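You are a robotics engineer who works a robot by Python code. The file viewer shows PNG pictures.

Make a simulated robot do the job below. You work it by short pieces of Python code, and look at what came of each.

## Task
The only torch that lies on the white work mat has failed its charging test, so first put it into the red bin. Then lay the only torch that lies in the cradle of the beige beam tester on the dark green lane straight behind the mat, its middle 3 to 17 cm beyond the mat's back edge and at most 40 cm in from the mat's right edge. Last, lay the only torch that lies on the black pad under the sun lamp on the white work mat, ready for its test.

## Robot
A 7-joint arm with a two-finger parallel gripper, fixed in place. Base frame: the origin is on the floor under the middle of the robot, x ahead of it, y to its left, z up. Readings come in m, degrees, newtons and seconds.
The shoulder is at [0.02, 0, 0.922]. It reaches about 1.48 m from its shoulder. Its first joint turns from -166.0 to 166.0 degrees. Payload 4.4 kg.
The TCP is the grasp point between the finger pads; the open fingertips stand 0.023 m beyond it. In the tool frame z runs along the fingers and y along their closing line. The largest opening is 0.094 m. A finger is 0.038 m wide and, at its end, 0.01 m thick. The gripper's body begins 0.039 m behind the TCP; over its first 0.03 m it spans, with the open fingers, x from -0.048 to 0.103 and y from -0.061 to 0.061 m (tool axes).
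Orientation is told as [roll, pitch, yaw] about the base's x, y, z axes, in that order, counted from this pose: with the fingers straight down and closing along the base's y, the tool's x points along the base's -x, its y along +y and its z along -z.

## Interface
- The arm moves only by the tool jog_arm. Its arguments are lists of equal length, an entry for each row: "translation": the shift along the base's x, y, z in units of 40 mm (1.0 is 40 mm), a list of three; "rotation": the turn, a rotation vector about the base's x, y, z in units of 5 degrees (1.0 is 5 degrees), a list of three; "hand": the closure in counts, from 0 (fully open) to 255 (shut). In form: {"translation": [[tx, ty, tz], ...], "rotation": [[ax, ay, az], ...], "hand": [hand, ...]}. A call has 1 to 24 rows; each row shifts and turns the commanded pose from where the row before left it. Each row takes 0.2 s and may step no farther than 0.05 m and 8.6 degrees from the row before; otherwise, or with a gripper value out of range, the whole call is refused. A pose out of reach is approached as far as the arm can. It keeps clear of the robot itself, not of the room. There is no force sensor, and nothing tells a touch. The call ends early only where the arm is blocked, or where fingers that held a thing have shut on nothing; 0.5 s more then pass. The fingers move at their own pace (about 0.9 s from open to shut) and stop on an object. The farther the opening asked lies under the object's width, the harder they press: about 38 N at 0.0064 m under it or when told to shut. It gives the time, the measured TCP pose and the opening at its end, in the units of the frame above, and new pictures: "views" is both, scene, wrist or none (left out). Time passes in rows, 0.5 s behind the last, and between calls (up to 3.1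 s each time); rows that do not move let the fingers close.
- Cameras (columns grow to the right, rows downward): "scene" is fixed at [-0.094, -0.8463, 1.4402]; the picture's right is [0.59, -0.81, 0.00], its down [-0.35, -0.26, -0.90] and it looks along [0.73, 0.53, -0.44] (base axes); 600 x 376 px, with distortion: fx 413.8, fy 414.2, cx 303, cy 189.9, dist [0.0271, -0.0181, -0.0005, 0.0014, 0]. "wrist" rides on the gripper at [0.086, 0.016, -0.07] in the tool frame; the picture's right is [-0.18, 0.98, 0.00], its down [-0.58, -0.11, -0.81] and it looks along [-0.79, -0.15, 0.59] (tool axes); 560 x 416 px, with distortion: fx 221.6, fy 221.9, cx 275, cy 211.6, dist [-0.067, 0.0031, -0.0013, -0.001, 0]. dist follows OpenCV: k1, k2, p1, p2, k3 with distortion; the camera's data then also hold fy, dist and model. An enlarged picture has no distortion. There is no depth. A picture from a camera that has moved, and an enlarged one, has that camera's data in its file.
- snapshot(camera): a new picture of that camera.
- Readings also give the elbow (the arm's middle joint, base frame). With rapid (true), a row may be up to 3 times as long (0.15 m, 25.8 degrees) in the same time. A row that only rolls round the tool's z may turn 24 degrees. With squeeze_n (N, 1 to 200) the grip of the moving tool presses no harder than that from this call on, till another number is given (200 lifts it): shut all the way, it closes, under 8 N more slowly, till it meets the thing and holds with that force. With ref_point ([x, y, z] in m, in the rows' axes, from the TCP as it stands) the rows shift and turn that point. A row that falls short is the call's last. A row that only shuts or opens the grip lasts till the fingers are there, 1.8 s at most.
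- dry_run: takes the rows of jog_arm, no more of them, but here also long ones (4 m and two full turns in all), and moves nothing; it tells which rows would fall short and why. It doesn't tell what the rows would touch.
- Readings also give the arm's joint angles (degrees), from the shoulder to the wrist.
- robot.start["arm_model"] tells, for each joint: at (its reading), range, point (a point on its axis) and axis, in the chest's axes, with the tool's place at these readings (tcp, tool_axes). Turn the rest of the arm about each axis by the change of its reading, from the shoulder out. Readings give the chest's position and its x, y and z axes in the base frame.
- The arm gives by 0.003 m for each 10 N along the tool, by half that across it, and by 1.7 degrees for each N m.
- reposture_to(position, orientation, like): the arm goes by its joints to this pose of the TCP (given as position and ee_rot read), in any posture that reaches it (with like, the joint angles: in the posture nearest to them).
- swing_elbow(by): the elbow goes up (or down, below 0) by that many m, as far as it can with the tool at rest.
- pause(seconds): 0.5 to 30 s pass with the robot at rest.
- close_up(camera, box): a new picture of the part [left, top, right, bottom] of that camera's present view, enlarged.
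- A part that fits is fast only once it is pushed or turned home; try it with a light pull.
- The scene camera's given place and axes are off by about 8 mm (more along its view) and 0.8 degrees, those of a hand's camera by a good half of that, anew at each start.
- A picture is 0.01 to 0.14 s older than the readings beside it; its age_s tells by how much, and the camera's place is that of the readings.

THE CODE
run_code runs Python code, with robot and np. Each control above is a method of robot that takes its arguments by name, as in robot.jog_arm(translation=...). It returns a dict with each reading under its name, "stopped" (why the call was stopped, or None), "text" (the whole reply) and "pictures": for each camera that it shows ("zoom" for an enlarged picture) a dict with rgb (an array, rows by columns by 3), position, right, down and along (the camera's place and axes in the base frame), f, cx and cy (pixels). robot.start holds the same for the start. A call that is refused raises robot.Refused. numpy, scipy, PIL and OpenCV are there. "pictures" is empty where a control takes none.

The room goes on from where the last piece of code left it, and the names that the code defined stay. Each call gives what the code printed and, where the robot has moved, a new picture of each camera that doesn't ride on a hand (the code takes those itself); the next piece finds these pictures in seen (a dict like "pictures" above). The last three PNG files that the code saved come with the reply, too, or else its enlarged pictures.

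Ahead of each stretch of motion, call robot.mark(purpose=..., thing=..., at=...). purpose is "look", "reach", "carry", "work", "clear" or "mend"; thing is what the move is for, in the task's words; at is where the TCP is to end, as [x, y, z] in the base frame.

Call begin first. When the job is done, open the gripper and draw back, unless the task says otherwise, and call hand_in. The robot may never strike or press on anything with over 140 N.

Request:
begin()

```text
The code runs in /workdir/runs/start0.
clock: 0.0
position: [0.5613, -0.1904, 1.1631]
ee_rot: [0.0, 0.0, 0.0]
gripper_width: 0.094
joint angles: [19.3, -11.5, 14.6, 114.6, 0.0, 62.2, -19.3]
elbow: [0.0229, 0.0014, 1.5886]
chest position: [-0.0005, 0.0001, 0.9218]
chest axes: [[1.0, -0.0002, 0.0], [0.0002, 1.0, 0.0], [0.0, 0.0, 1.0]]
at 0 s; pictures: scene
```

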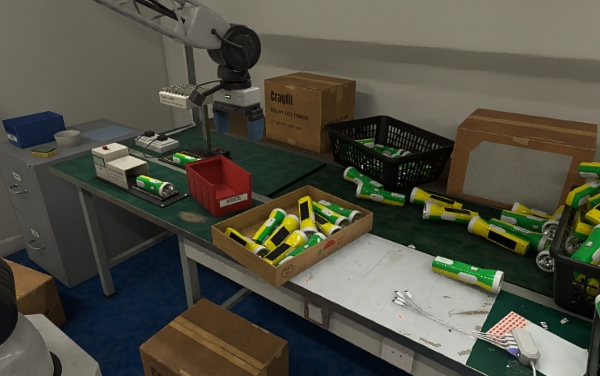

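```python
from PIL import Image
print(robot.start.keys())
print(robot.start['text'])
print(robot.start['arm_model'])
s=robot.snapshot(camera='scene'); w=robot.snapshot(camera='wrist')
print(s.keys())
for k,v in s['pictures']['scene'].items():
    if k!='rgb': print(k,v)
for k,v in w['pictures']['wrist'].items():
    if k!='rgb': print(k,v)
S0=s['pictures']['scene'];W0=w['pictures']['wrist']
Image.fromarray(S0['rgb']).resize((1800,1128),Image.LANCZOS).save('s0.png')
Image.fromarray(W0['rgb']).resize((1680,1248),Image.LANCZOS).save('w0.png')
```

```text
dict_keys(['stopped', 'text', 'clock', 'position', 'ee_rot', 'gripper_width', 'joint angles', 'elbow', 'chest position', 'chest axes', 'pictures', 'arm_model'])
clock: 0.0
position: [0.5613, -0.1904, 1.1631]
ee_rot: [0.0, 0.0, 0.0]
gripper_width: 0.094
joint angles: [19.3, -11.5, 14.6, 114.6, 0.0, 62.2, -19.3]
elbow: [0.0229, 0.0014, 1.5886]
chest position: [-0.0005, 0.0001, 0.9218]
chest axes: [[1.0, -0.0002, 0.0], [0.0002, 1.0, 0.0], [0.0, 0.0, 1.0]]
{'at': [19.29, -11.46, 14.64, 114.64, 0.0, 62.19, -19.27], 'range': [[-164.0, 164.0], [-84.0, 118.0], [-26.0, 95.0], [2.0, 147.0], [-164.0, 164.0], [-115.0, 115.0], [-172.0, 172.0]], 'point': [[0.02, 0.0, -0.2219], [0.02, 0.0, 0.0], [-0.0434, 0.0222, 0.3313], [0.0204, -0.0001, 0.666], [0.2086, -0.066, 0.6161], [0.5629, -0.19, 0.4182], [0.5629, -0.19, 0.3482]], 'axis': [[0.0, 0.0, -1.0], [0.3303, 0.9439, 0.0], [0.3303, 0.9439, 0.0], [0.3303, 0.9439, 0.0], [0.8348, -0.2921, -0.4666], [0.3303, 0.9439, -0.0001], [0.0, 0.0, -1.0]], 'slides': [False, False, False, False, False, False, False], 'tcp': [0.5629, -0.19, 0.2412], 'tool_axes': [[-1.0, 0.0002, 0.0], [0.0002, 1.0, 0.0], [0.0, 0.0, -1.0]]}
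dict_keys(['stopped', 'text', 'taken', 'pictures'])
position [-0.094  -0.8463  1.4402]
right [ 0.5901 -0.8073  0.    ]
down [-0.3536 -0.2585 -0.899 ]
along [ 0.7258  0.5305 -0.438 ]
f 413.8
cx 303.0
cy 189.9
fy 414.2
dist [ 0.0271 -0.0181 -0.0005  0.0014  0.    ]
model radial
age_s 0.097
position [ 0.4747 -0.1749  1.2318]
right [ 1.866e-01  9.824e-01 -4.000e-04]
down [ 0.5801 -0.1098  0.8072]
along [ 0.7929 -0.1508 -0.5903]
f 221.6
cx 275.0
cy 211.6
fy 221.9
dist [-0.067   0.0031 -0.0013 -0.001   0.    ]
model radial
age_s 0.023
at 0 s; pictures: s0.png, w0.png
```

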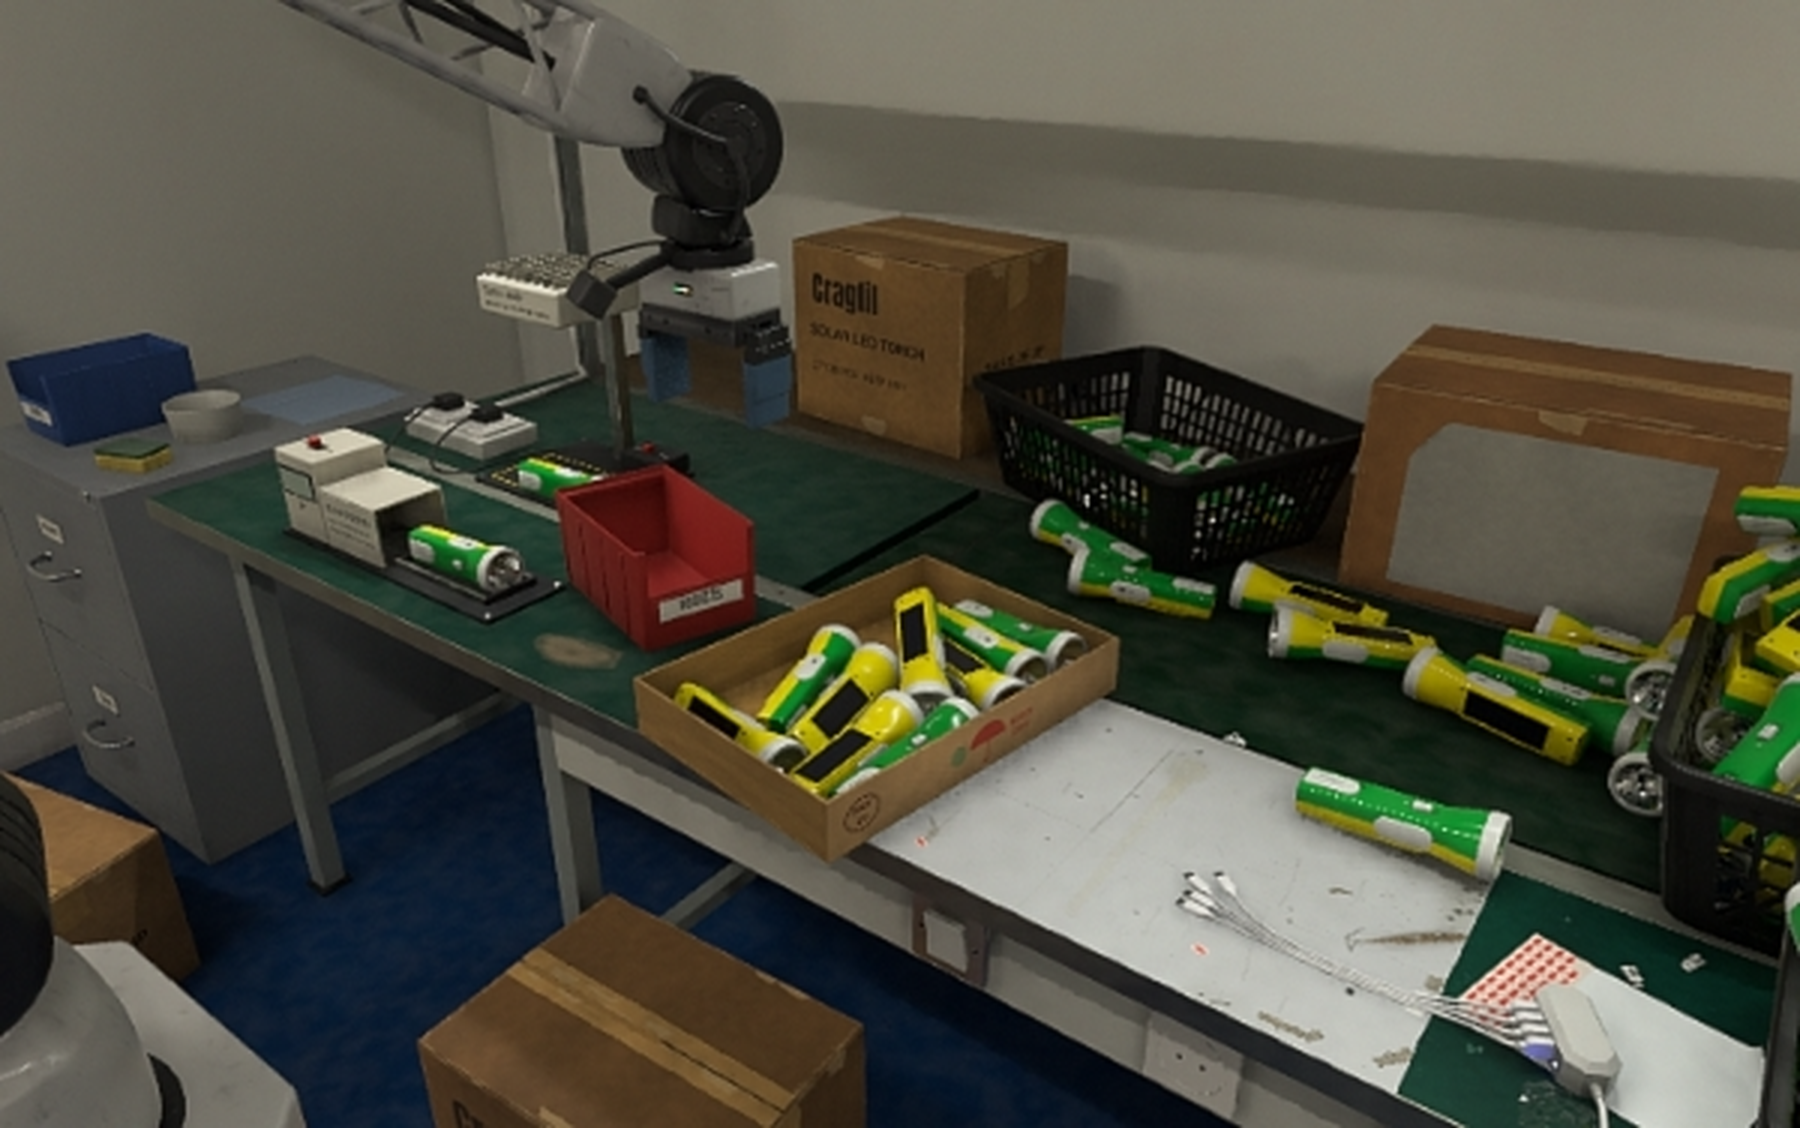

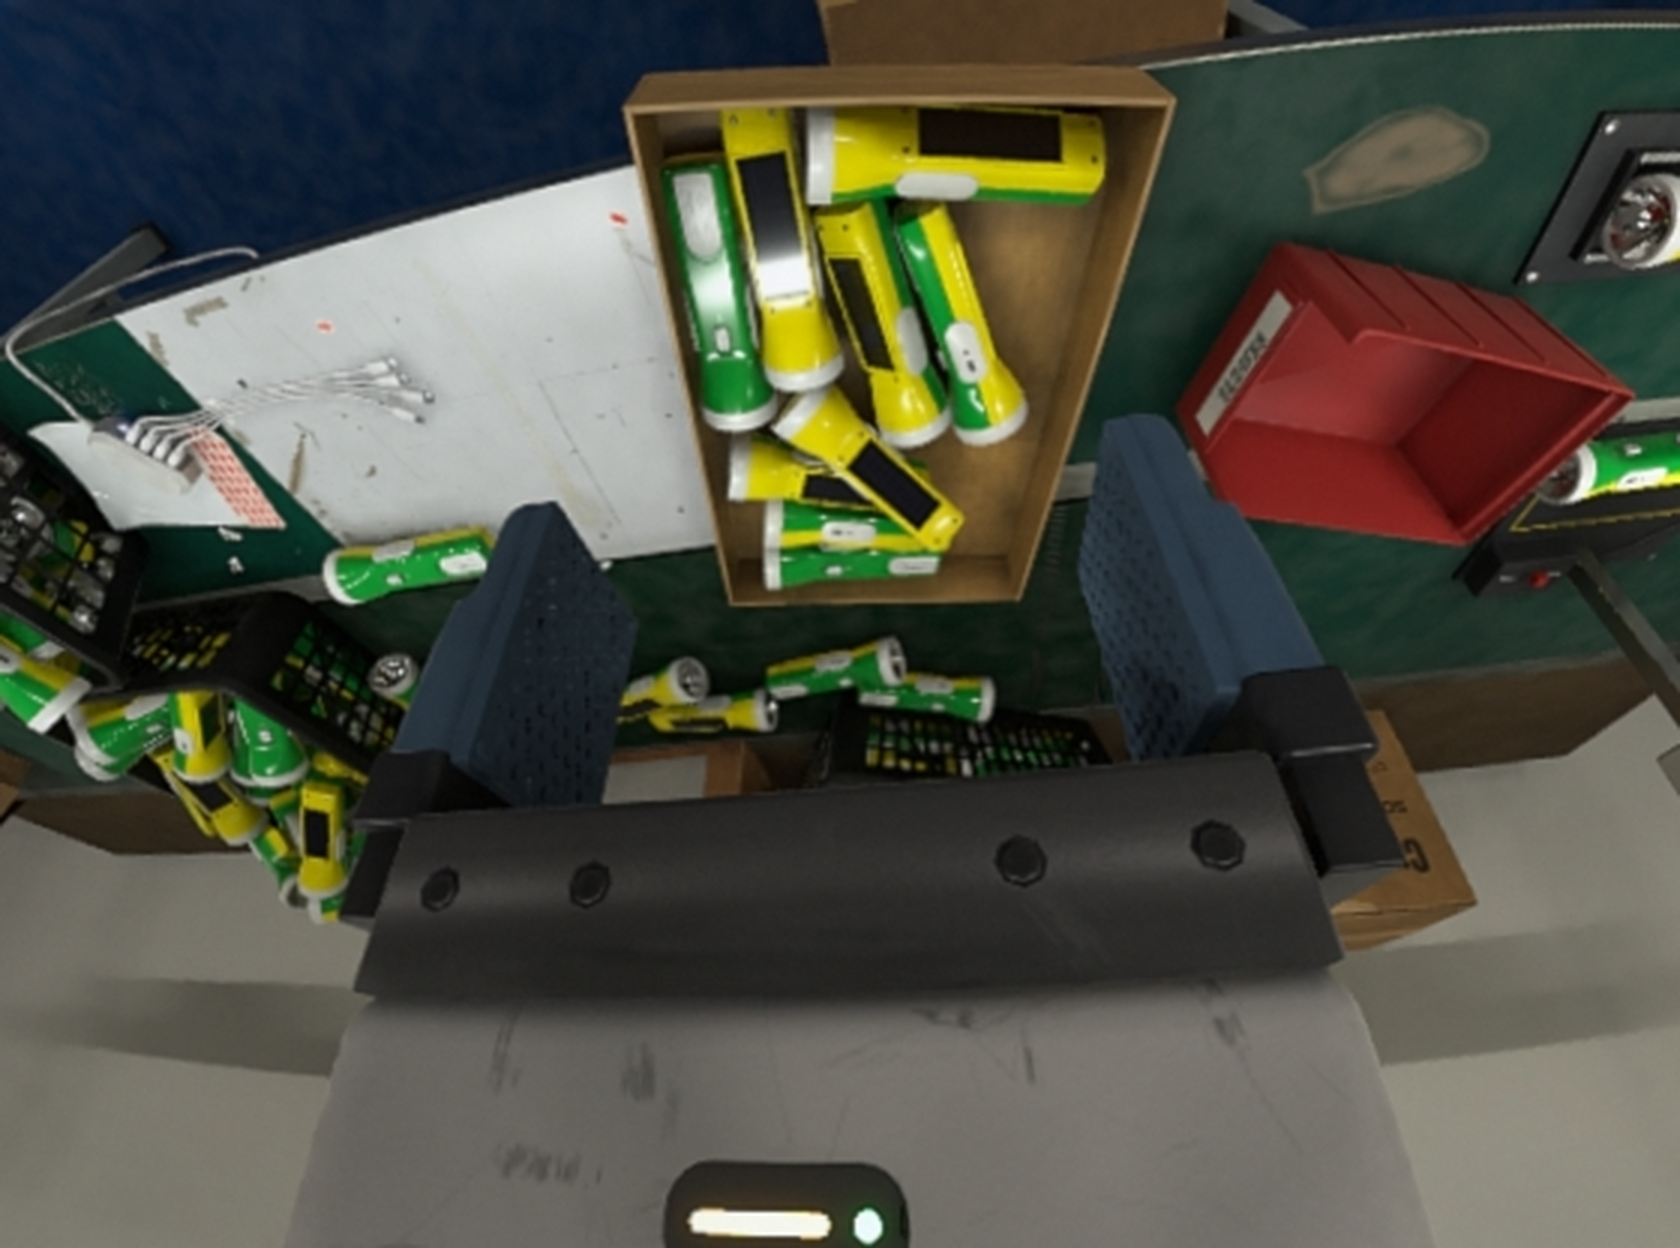

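```python
import cv2
def zoom(cam,box,name=None):
    r=robot.close_up(camera=cam,box=box); p=r['pictures']['zoom']
    if name: Image.fromarray(p['rgb']).save(name)
    return p
Za=zoom('scene',[420,235,520,305],'za.png')
Zb=zoom('scene',[85,135,195,215],'zb.png')
Zc=zoom('scene',[140,75,260,185],'zc.png')
for k,v in Za.items():
    print(k, v.shape if k=='rgb' else v)
```

```text
position [-0.094  -0.8463  1.4402]
right [ 0.5901 -0.8073  0.    ]
down [-0.3536 -0.2585 -0.899 ]
along [ 0.7258  0.5305 -0.438 ]
f 2234.8
cx -595.4
cy -242.0
age_s 0.097
rgb (377, 600, 3)
at 0 s; pictures: za.png, zb.png, zc.png
```

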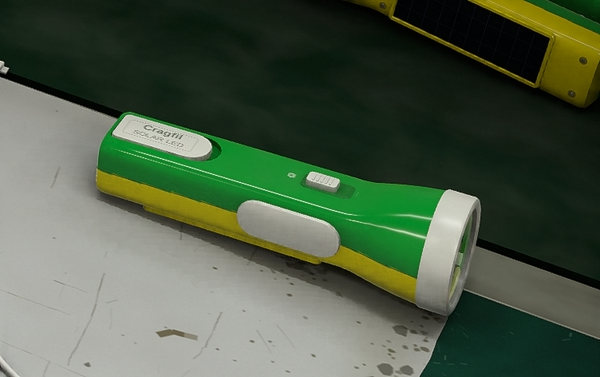

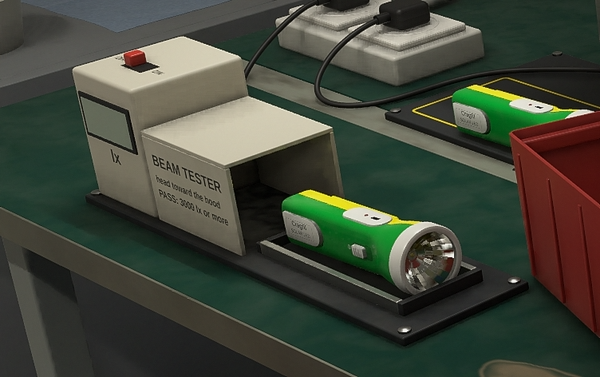

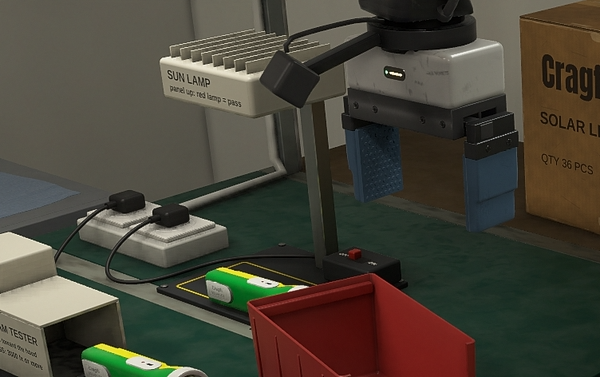

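```python
def ray(p,u,v):
    f=p['f']; fy=p.get('fy',f)
    if 'dist' in p:
        K=np.array([[f,0,p['cx']],[0,fy,p['cy']],[0,0,1.]])
        xy=cv2.undistortPointsIter(np.array([[[u,v]]],float),K,np.array(p['dist'],float),None,None,(cv2.TERM_CRITERIA_COUNT|cv2.TERM_CRITERIA_EPS,100,1e-9))[0,0]
    else: xy=((u-p['cx'])/f,(v-p['cy'])/fy)
    d=np.array(p['along'])+xy[0]*np.array(p['right'])+xy[1]*np.array(p['down'])
    return np.array(p['position'],float),d/np.linalg.norm(d)
def onz(p,u,v,z):
    o,d=ray(p,u,v); return o+d*(z-o[2])/d[2]
def tri(*obs):
    A=np.zeros((3,3));b=np.zeros(3);R=[]
    for p,u,v in obs:
        o,d=ray(p,u,v);M=np.eye(3)-np.outer(d,d);A+=M;b+=M@o;R.append((o,M))
    X=np.linalg.solve(A,b)
    return X,[round(float(np.linalg.norm(M@(X-o))),4) for o,M in R]
def proj(p,X):
    X=np.atleast_2d(X)-np.array(p['position'])
    c=np.stack([X@p['right'],X@p['down'],X@p['along']],1)
    x=c[:,0]/c[:,2];y=c[:,1]/c[:,2]
    if 'dist' in p:
        k1,k2,p1,p2,k3=p['dist'];r=x*x+y*y;g=1+k1*r+k2*r*r+k3*r**3
        x,y=x*g+2*p1*x*y+p2*(r+2*x*x),y*g+p1*(r+2*y*y)+2*p2*x*y
    return np.stack([p['f']*x+p['cx'],p.get('fy',p['f'])*y+p['cy']],1)
def save(p,name,k=2):
    im=Image.fromarray(p['rgb']); im.resize((im.width*k,im.height*k),Image.LANCZOS).save(name)
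np.set_printoptions(precision=4,suppress=True)
Wa=zoom('wrist',[90,135,220,225]);save(Wa,'wa.png')
Wb=zoom('wrist',[385,60,560,205]);save(Wb,'wb.png')
Wc=zoom('wrist',[20,40,220,190]);save(Wc,'wc.png')
print(Wa['rgb'].shape)
```

```text
(414, 560, 3)
at 0 s; pictures: wa.png, wb.png, wc.png
```

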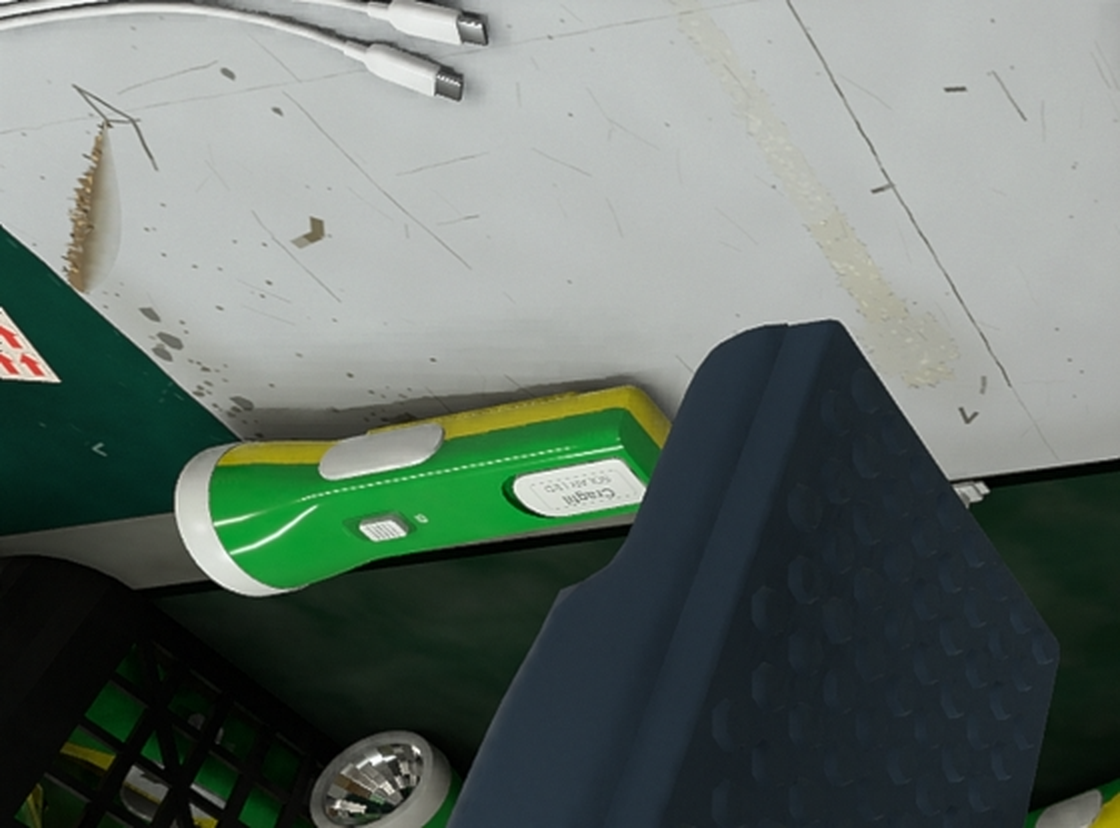

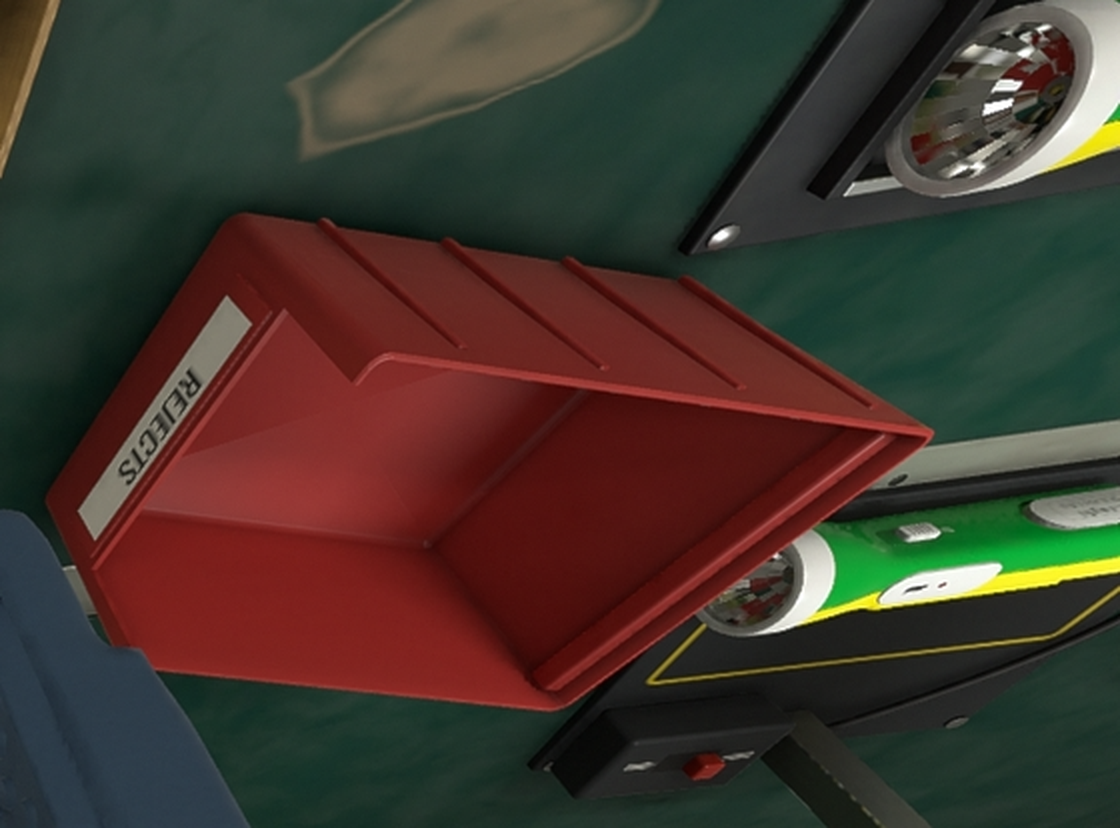

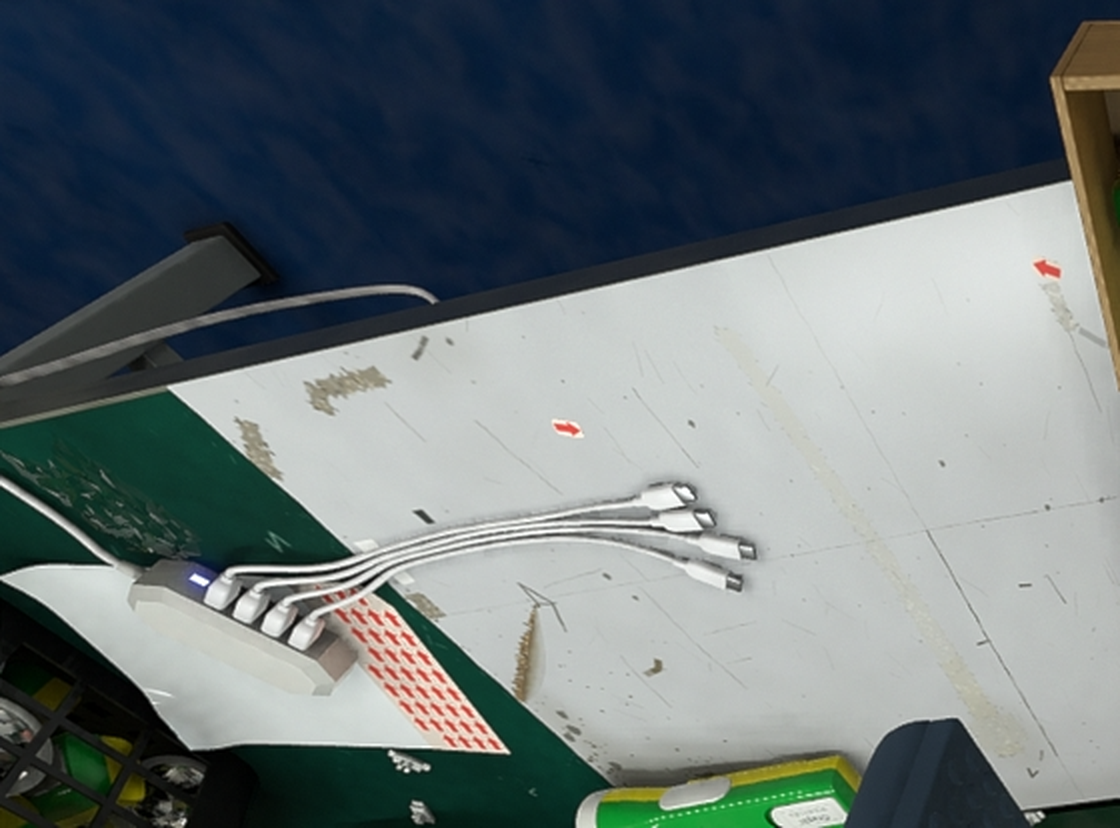

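```python
Sa=zoom('scene',[370,230,540,376]);save(Sa,'sa.png')
Sb=zoom('scene',[160,140,270,225]);save(Sb,'sb.png')
Sc=zoom('scene',[280,160,560,330]);save(Sc,'sc.png')
```

```text
at 0 s; pictures: sa.png, sb.png, sc.png
```

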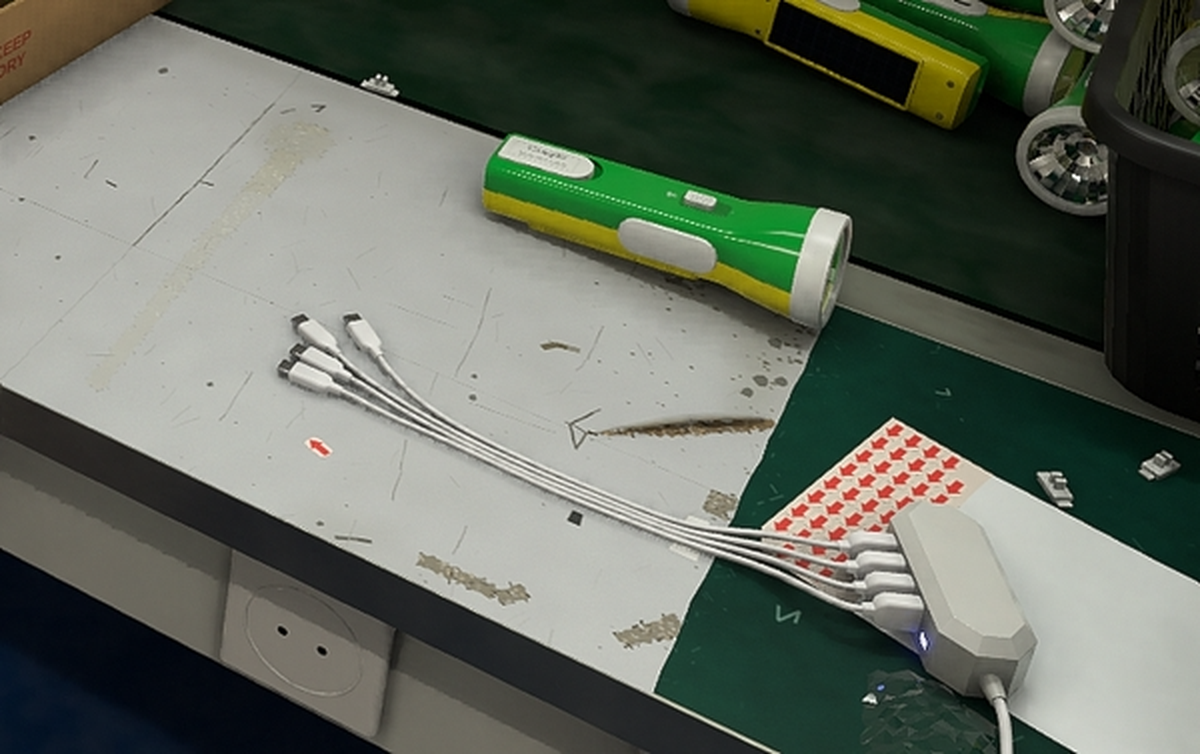

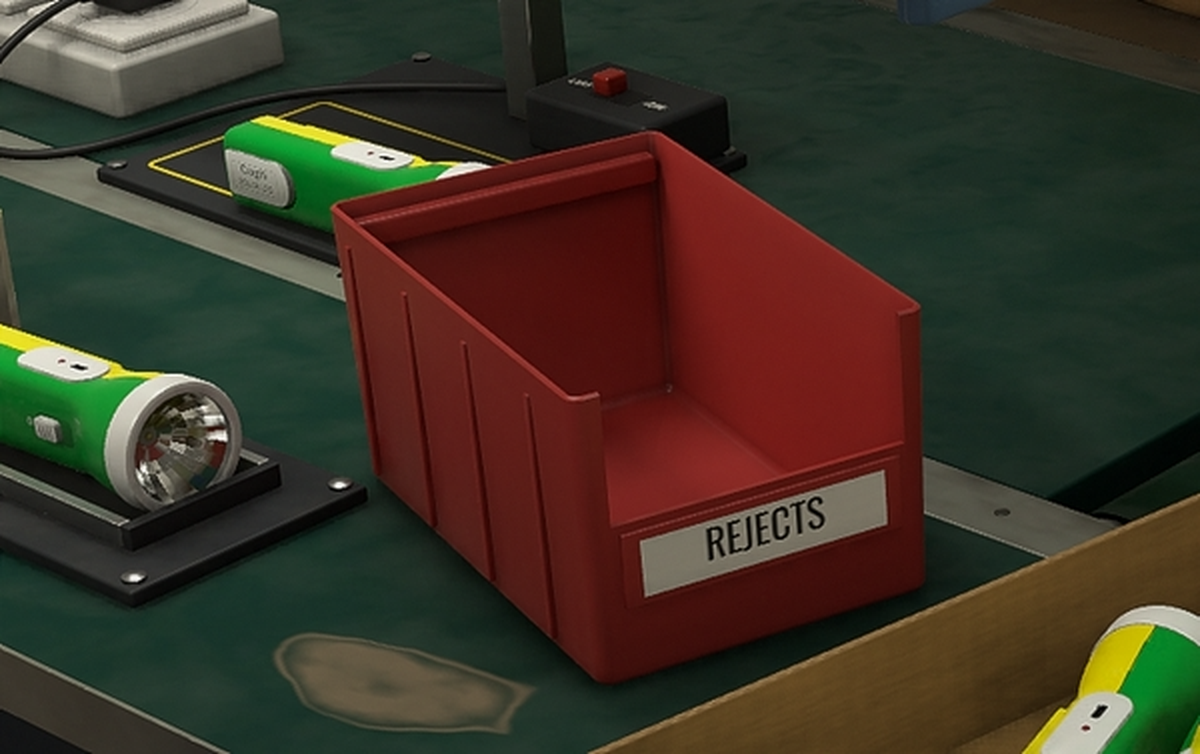

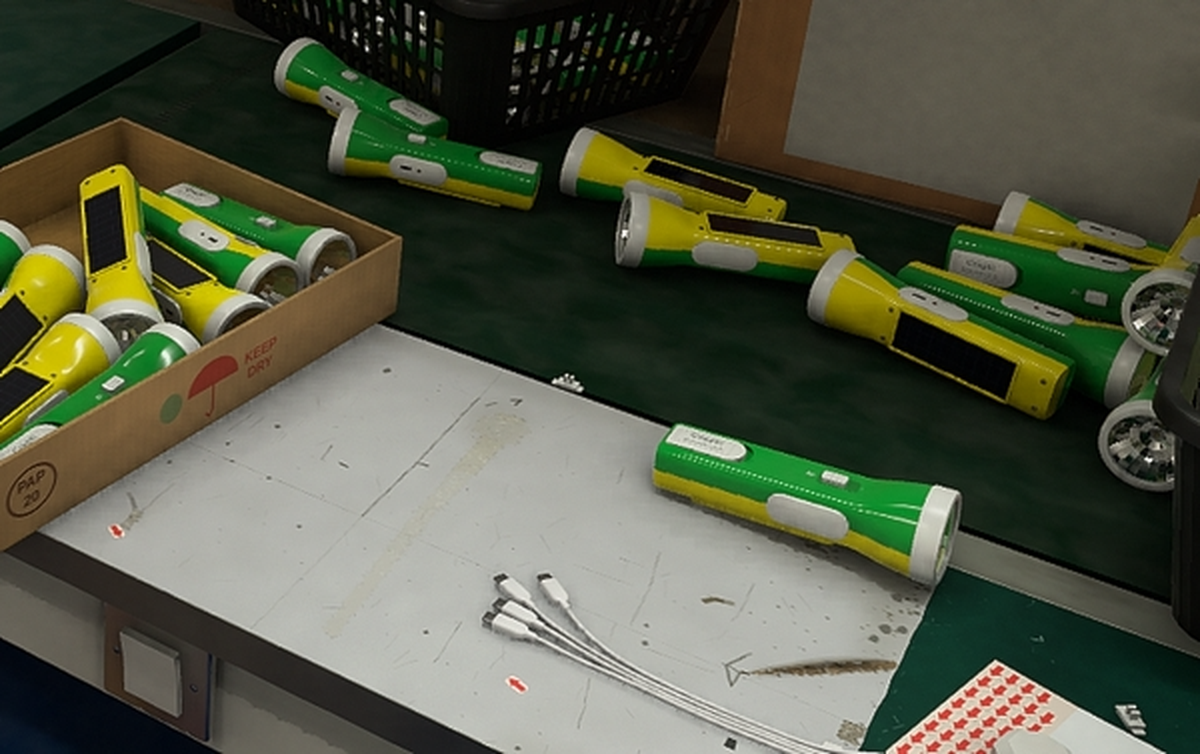

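```python
def o2(p,u,v,k=2): return (p,(u+0.5)/k-0.5,(v+0.5)/k-0.5)
P={
'arrow':[o2(Sa,318,447),o2(Wc,568,428)],
'sq':[o2(Sa,575,518),o2(Wc,424,516)],
'dot':[o2(Sa,472,397),o2(Wa,228,73)],
'brown':[o2(Sa,560,346),o2(Wa,310,233)],
'stick':[o2(Sa,893,418),o2(Wa,60,381)],
'matFR':[o2(Sa,655,692),o2(Wc,167,386)],
'V':[o2(Sa,323,105),o2(Wa,967,421)],
'cross':[o2(Sa,133,246),o2(Wc,927,531)],
'arrow2':[o2(Sc,116,531),o2(Wc,1047,268)],
'dot2':[o2(Sa,210,384),o2(Wc,691,424)],
'screw':[o2(Sb,340,484),o2(Wb,724,236)],
'stain1':[o2(Sb,537,687),o2(Wb,300,160)],
'stain2':[o2(Sb,508,734),o2(Wb,288,85)],
'binBL':[o2(Sb,335,205),o2(Wb,932,433)],
'binBR':[o2(Sb,655,132),o2(Wb,560,709)],
'binFLn':[o2(Sb,598,395),o2(Wb,358,382)],
'binIn':[o2(Sb,669,390),o2(Wb,427,546)],
'l1':[o2(Sb,640,541),o2(Wb,251,323)],
'l2':[o2(Sb,645,597),o2(Wb,227,296)],
'l3':[o2(Sb,885,470),o2(Wb,95,539)],
'l4':[o2(Sb,888,525),o2(Wb,78,513)],
'lampsw':[o2(Sb,609,76),o2(Wb,704,768)],
't1sw':[o2(Sa,700,197),o2(Wa,382,529)],
't1led':[o2(Sa,671,194),o2(Wa,421,518)],
}
for k,v in P.items(): print(k,*tri(*v))
```

```text
arrow [ 0.6435 -0.593   0.7547] [0.0072, 0.0072]
sq [ 0.6686 -0.7009  0.7555] [0.0074, 0.0074]
dot [ 0.7161 -0.6368  0.7555] [0.0075, 0.0075]
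brown [ 0.7747 -0.6576  0.7561] [0.0075, 0.0075]
stick [ 0.8166 -0.7976  0.7565] [0.008, 0.008]
matFR [ 0.5931 -0.7573  0.7557] [0.0061, 0.0061]
V [ 0.8972 -0.4804  0.757 ] [0.0081, 0.0081]
cross [ 0.7243 -0.455   0.7539] [0.0079, 0.0079]
arrow2 [ 0.6234 -0.3413  0.7518] [0.0068, 0.0068]
dot2 [ 0.6526 -0.5346  0.7544] [0.0073, 0.0073]
screw [0.7767 0.3312 0.7388] [0.0059, 0.0059]
stain1 [0.7068 0.1312 0.7408] [0.0061, 0.0061]
stain2 [0.6783 0.1163 0.7385] [0.0059, 0.0059]
binBL [0.811  0.3574 0.8488] [0.0046, 0.0046]
binBR [0.9353 0.2886 0.8634] [0.0081, 0.0081]
binFLn [0.7328 0.1098 0.8609] [0.0059, 0.0059]
binIn [0.928  0.2855 0.7421] [0.0089, 0.0089]
l1 [0.7383 0.0999 0.8011] [0.0066, 0.0066]
l2 [0.7391 0.1009 0.7765] [0.0068, 0.0068]
l3 [0.8327 0.0621 0.8066] [0.0075, 0.0075]
l4 [0.8352 0.0637 0.7814] [0.0084, 0.0084]
lampsw [1.0964 0.4963 0.7964] [0.0095, 0.0095]
t1sw [ 0.87   -0.6877  0.8005] [0.0077, 0.0077]
t1led [ 0.871  -0.6742  0.7961] [0.008, 0.008]
at 0 s; pictures: none, as the robot has not moved
```

```python
Sg=zoom('scene',[185,80,285,148]);save(Sg,'sg.png')
Wg1=zoom('wrist',[105,155,245,335]);save(Wg1,'wg1.png')
Wg2=zoom('wrist',[320,130,480,330]);save(Wg2,'wg2.png')
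```

```text
at 0 s; pictures: sg.png, wg1.png, wg2.png
```

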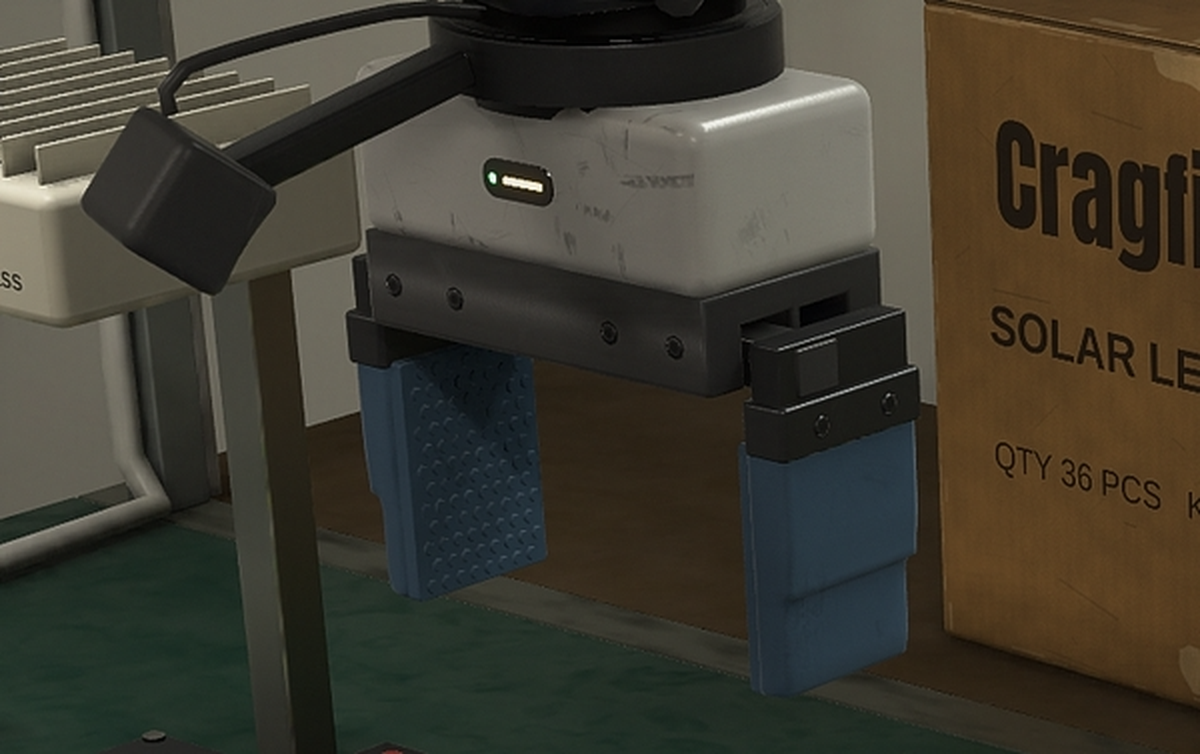

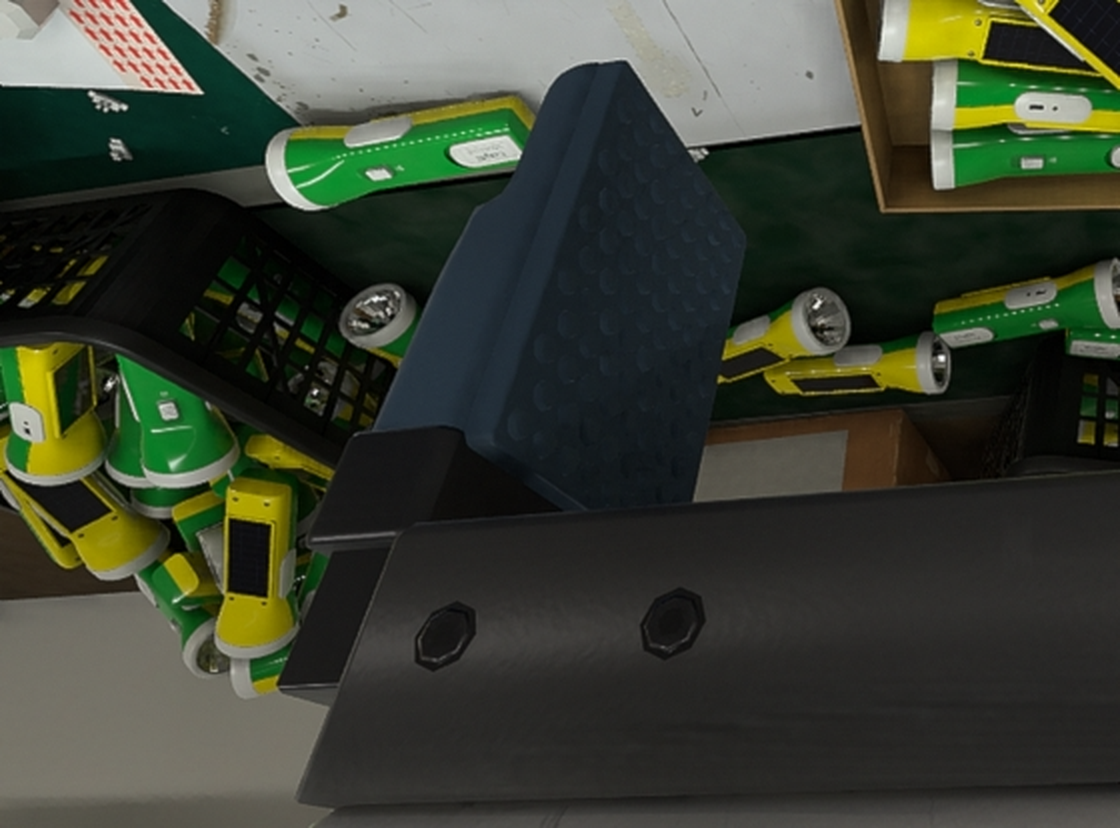

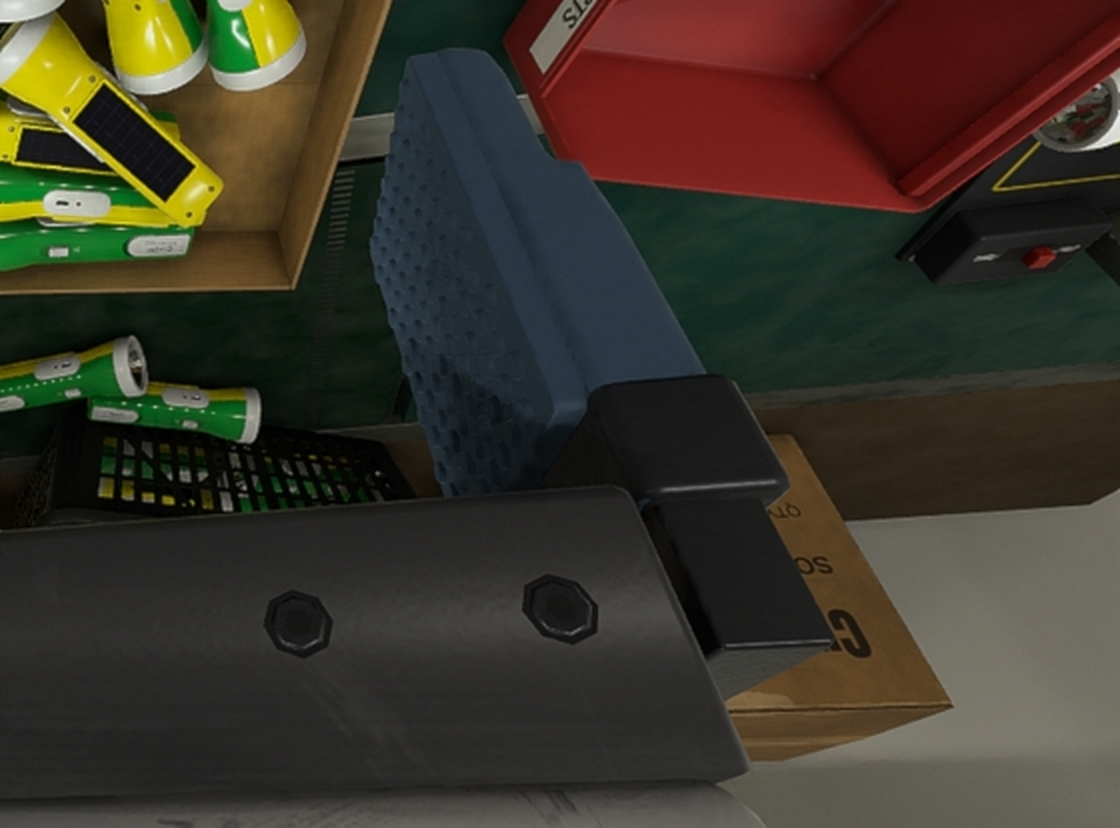

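```python
from scipy.spatial.transform import Rotation as Rot
from scipy.optimize import least_squares
R0=np.diag([-1.,1,-1])
def Rtool(e): return Rot.from_euler('xyz',e,degrees=True).as_matrix()@R0
def camR(p): 
    M=np.stack([p['right'],p['down'],p['along']],1);U,_,Vt=np.linalg.svd(M);return U@Vt
def is_scene(p): return abs(p['position'][0]+0.094)<1e-3 and abs(p['position'][1]+0.8463)<1e-3
CAL={'s':np.zeros(6),'w':np.zeros(6)}
def corr(p,cal=None):
    cal=cal or CAL
    d=cal['s'] if is_scene(p) else cal['w']
    R=camR(p);q=dict(p);q['position']=np.array(p['position'])+R@d[:3]
    R=R@Rot.from_rotvec(d[3:]).as_matrix()
    q['right'],q['down'],q['along']=R.T
    return q
pose0=(np.array(robot.start['position']),Rtool(robot.start['ee_rot']))
# tool features: (name, pose, obs)
G=[('s+2',pose0,o2(Sg,393,285)),('s+1',pose0,o2(Sg,455,298)),('s-1',pose0,o2(Sg,609,332)),('s-2',pose0,o2(Sg,674,347)),
   ('s-2',pose0,o2(Wg1,445,636)),('s-1',pose0,o2(Wg1,672,623)),('s+1',pose0,o2(Wg2,298,624)),('s+2',pose0,o2(Wg2,561,609)),
   ('t++',pose0,o2(Sg,419,598)),('t-+',pose0,o2(Sg,547,560)),
   ('t+-',pose0,o2(Wg1,627,62)),('t--',pose0,o2(Wg1,746,240)),('t++',pose0,o2(Wg2,409,58)),('t-+',pose0,o2(Wg2,370,250))]
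def gpt(n,g):
    if n[0]=='s': return np.array([g[0],(1 if n[1]=='+' else -1)*g[int(n[2])],g[3]])
    return np.array([(1 if n[1]=='+' else -1)*0.018,(1 if n[2]=='+' else -1)*0.047,0.0225])
PL={'mat':['arrow','sq','dot','brown','matFR','V','cross','arrow2','dot2'],'bin':['binBL','binBR','binFLn'],'lt':['l1','l3'],'lb':['l2','l4']}
SOFT=[('stain1','arrow',-0.001,0.002),('stain2','arrow',-0.001,0.002),('stick','arrow',0,0.002)]
def camdir(ob):
    p,u,v=ob;o,d=ray(p,u,v);R=camR(p);return o,R,R.T@d,is_scene(p)
def BA(verbose=True):
    names=list(P);X0=np.array([tri(*[(corr(p),u,v) for p,u,v in P[n]])[0] for n in names])
    OB=[(i,)+camdir(ob) for i,n in enumerate(names) for ob in P[n]]
    GB=[(n,pose)+camdir(ob) for n,pose,ob in G]
    st=sorted({tuple(np.round(o[1],4)) for o in OB if not o[4]})
    idx=np.array([o[0] for o in OB]);O=np.array([o[1] for o in OB]);RR=np.array([o[2] for o in OB]);D=np.array([o[3] for o in OB]);SC=np.array([o[4] for o in OB])
    si=np.array([0 if o[4] else 1+st.index(tuple(np.round(o[1],4))) for o in OB])
    ns=len(st)
    def f(x,ret=False):
        s,w,g=x[:6],x[6:12],x[12:16];E=np.vstack([np.zeros(6),x[16:16+6*ns].reshape(-1,6)]);X=x[16+6*ns:].reshape(-1,3)
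        Rs,Rw=Rot.from_rotvec(s[3:]).as_matrix(),Rot.from_rotvec(w[3:]).as_matrix()
        r=[s/np.array([.008,.008,.014,.012,.012,.012]),w/np.array([.004,.004,.007,.007,.007,.007]),(E[1:]/np.array([.0007]*3+[.002]*3)).ravel()]
        c=np.einsum('nji,nj->ni',RR,X[idx]-O)-np.where(SC[:,None],s[:3],w[:3])-E[si,:3]
        c=np.where(SC[:,None],c@Rs,c@Rw);c=c-np.cross(E[si,3:],c);c/=np.linalg.norm(c,axis=1)[:,None]
        e=(c-D)/np.where(SC,0.0007,0.0013)[:,None];r.append(e.ravel())
        ge=[]
        for n,(t,Rt),o,R,d,sc in GB:
            c=R.T@(t+Rt@gpt(n,g)-o)-(s if sc else w)[:3];c=c@(Rs if sc else Rw);L=np.linalg.norm(c)
            sig=(0.001 if sc else (0.0002 if n[0]=='s' else 0.0008))
            ge.append((c-L*d)/sig)
        r+=ge
        for k,l in PL.items():
            z=np.array([X[names.index(n),2] for n in l]);r.append((z-z.mean())/0.0007)
        for a,b,dz,sg in SOFT: r.append([(X[names.index(a),2]-X[names.index(b),2]-dz)/sg])
        if ret: return e,ge
        return np.concatenate(r)
    x0=np.concatenate([CAL['s'],CAL['w'],[0.025,0.025,0.045,-0.05],np.zeros(6*ns),X0.ravel()])
    sol=least_squares(f,x0,loss='soft_l1',f_scale=2,x_scale=0.01);x=sol.x
    CAL['s'],CAL['w']=x[:6],x[6:12];X=x[16+6*ns:].reshape(-1,3);e,ge=f(x,True)
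    print('scene',x[:3],np.degrees(x[3:6]),'wrist',x[6:9],np.degrees(x[9:12]),'g',x[12:16],'cost',sol.cost)
    print('stations',x[16:16+6*ns].reshape(-1,6))
    if verbose:
        for i,n in enumerate(names): print(n,X[i],np.round(np.linalg.norm(e[idx==i],axis=1),1))
        print([ (G[i][0],round(float(np.linalg.norm(a)),1)) for i,a in enumerate(ge)])
    return dict(zip(names,X))
XP=BA()
```

```text
scene [-0.0008 -0.0074 -0.0013] [ 0.0589  0.3633 -0.2148] wrist [-0.0011 -0.0031  0.0001] [ 0.1276  0.2111 -0.0847] g [ 0.0257  0.0213  0.0387 -0.0474] cost 5.524640439810176
stations [[ 0.      0.0001 -0.0001  0.      0.0001 -0.0003]]
arrow [ 0.6465 -0.5935  0.7575] [0.3 0.3]
sq [ 0.6723 -0.702   0.7574] [0.3 0.3]
dot [ 0.7197 -0.6378  0.7575] [0.1 0.1]
brown [ 0.779  -0.6592  0.7576] [0.3 0.3]
stick [ 0.822  -0.8001  0.7572] [0.1 0.1]
matFR [ 0.5972 -0.7584  0.7575] [0.6 0.9]
V [ 0.9022 -0.482   0.7577] [0.4 0.3]
cross [ 0.7265 -0.4557  0.7574] [0.7 0.5]
arrow2 [ 0.6244 -0.3421  0.7575] [0.2 0.1]
dot2 [ 0.6553 -0.5351  0.7575] [0.3 0.4]
screw [0.7568 0.2968 0.766 ] [0.1 0.1]
stain1 [0.6983 0.1162 0.7574] [0.5 0.2]
stain2 [0.6701 0.101  0.7563] [0.2 0.1]
binBL [0.7798 0.3083 0.8792] [0.8 0.5]
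binBR [0.917  0.2658 0.879 ] [0.1 0. ]
binFLn [0.7195 0.0913 0.8789] [0.7 0.4]
binIn [0.9124 0.2648 0.7596] [0.6 0.5]
l1 [0.7287 0.0857 0.8166] [0.1 0. ]
l2 [0.7303 0.0873 0.7917] [0.2 0.1]
l3 [0.8265 0.0539 0.8165] [0.4 0.3]
l4 [0.8292 0.0553 0.7917] [0.7 0.5]
lampsw [1.0711 0.4646 0.8151] [0.1 0.1]
t1sw [ 0.8755 -0.69    0.8014] [0.3 0.4]
t1led [ 0.8764 -0.6764  0.797 ] [0.1 0.1]
[('s+2', 0.1), ('s+1', 0.1), ('s-1', 0.0), ('s-2', 0.2), ('s-2', 0.0), ('s-1', 0.1), ('s+1', 0.1), ('s+2', 0.0), ('t++', 0.6), ('t-+', 0.8), ('t+-', 0.1), ('t--', 0.5), ('t++', 0.1), ('t-+', 0.4)]
at 0 s; pictures: none, as the robot has not moved
```

```python
ZT=0.7572
def ortho(pics,z,x0,x1,y0,y1,res=0.001,grid=0.05):
    xs=np.arange(x1,x0,-res);ys=np.arange(y1,y0,-res)
    XX,YY=np.meshgrid(xs,ys,indexing='ij');Pt=np.stack([XX.ravel(),YY.ravel(),np.full(XX.size,z)],1)
    out=np.zeros(XX.shape+(3,),np.uint8)
    for p in pics:
        q=corr(p);uv=proj(q,Pt).reshape(XX.shape+(2,)).astype(np.float32)
        h,w=p['rgb'].shape[:2]
        ok=(uv[...,0]>=0)&(uv[...,0]<=w-1)&(uv[...,1]>=0)&(uv[...,1]<=h-1)&(((Pt-q['position'])@q['along']).reshape(XX.shape)>0)
        im=cv2.remap(p['rgb'],uv[...,0],uv[...,1],cv2.INTER_CUBIC);out[ok]=im[ok]
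    out=(255*(out/255.)**0.75).astype(np.uint8);ov=out.copy()
    for x in np.arange(np.ceil(x0/grid)*grid,x1,grid):
        r=int(round((x1-x)/res));cv2.line(ov,(0,r),(out.shape[1],r),(0,255,255),1);cv2.putText(out,'%.2f'%x,(2,r-2),0,0.45,(255,120,255),1);cv2.putText(ov,'%.2f'%x,(2,r-2),0,0.45,(255,120,255),1)
    for y in np.arange(np.ceil(y0/grid)*grid,y1,grid):
        c=int(round((y1-y)/res));cv2.line(ov,(c,0),(c,out.shape[0]),(0,255,255),1);cv2.putText(out,'%.2f'%y,(c+2,12),0,0.4,(255,120,255),1);cv2.putText(ov,'%.2f'%y,(c+2,12),0,0.4,(255,120,255),1)
    return cv2.addWeighted(out,0.7,ov,0.3,0)
Sd=zoom('scene',[330,155,470,243]);Se=zoom('scene',[440,185,580,273])
Image.fromarray(ortho([S0,Sc,Sd,Se,Sa],ZT,0.5,1.45,-1.05,0.05)).save('o1.png')
St=zoom('scene',[105,155,195,212]);save(St,'st.png')
Sl=zoom('scene',[148,125,238,182]);save(Sl,'sl.png')
```

```text
at 0 s; pictures: o1.png, st.png, sl.png
```

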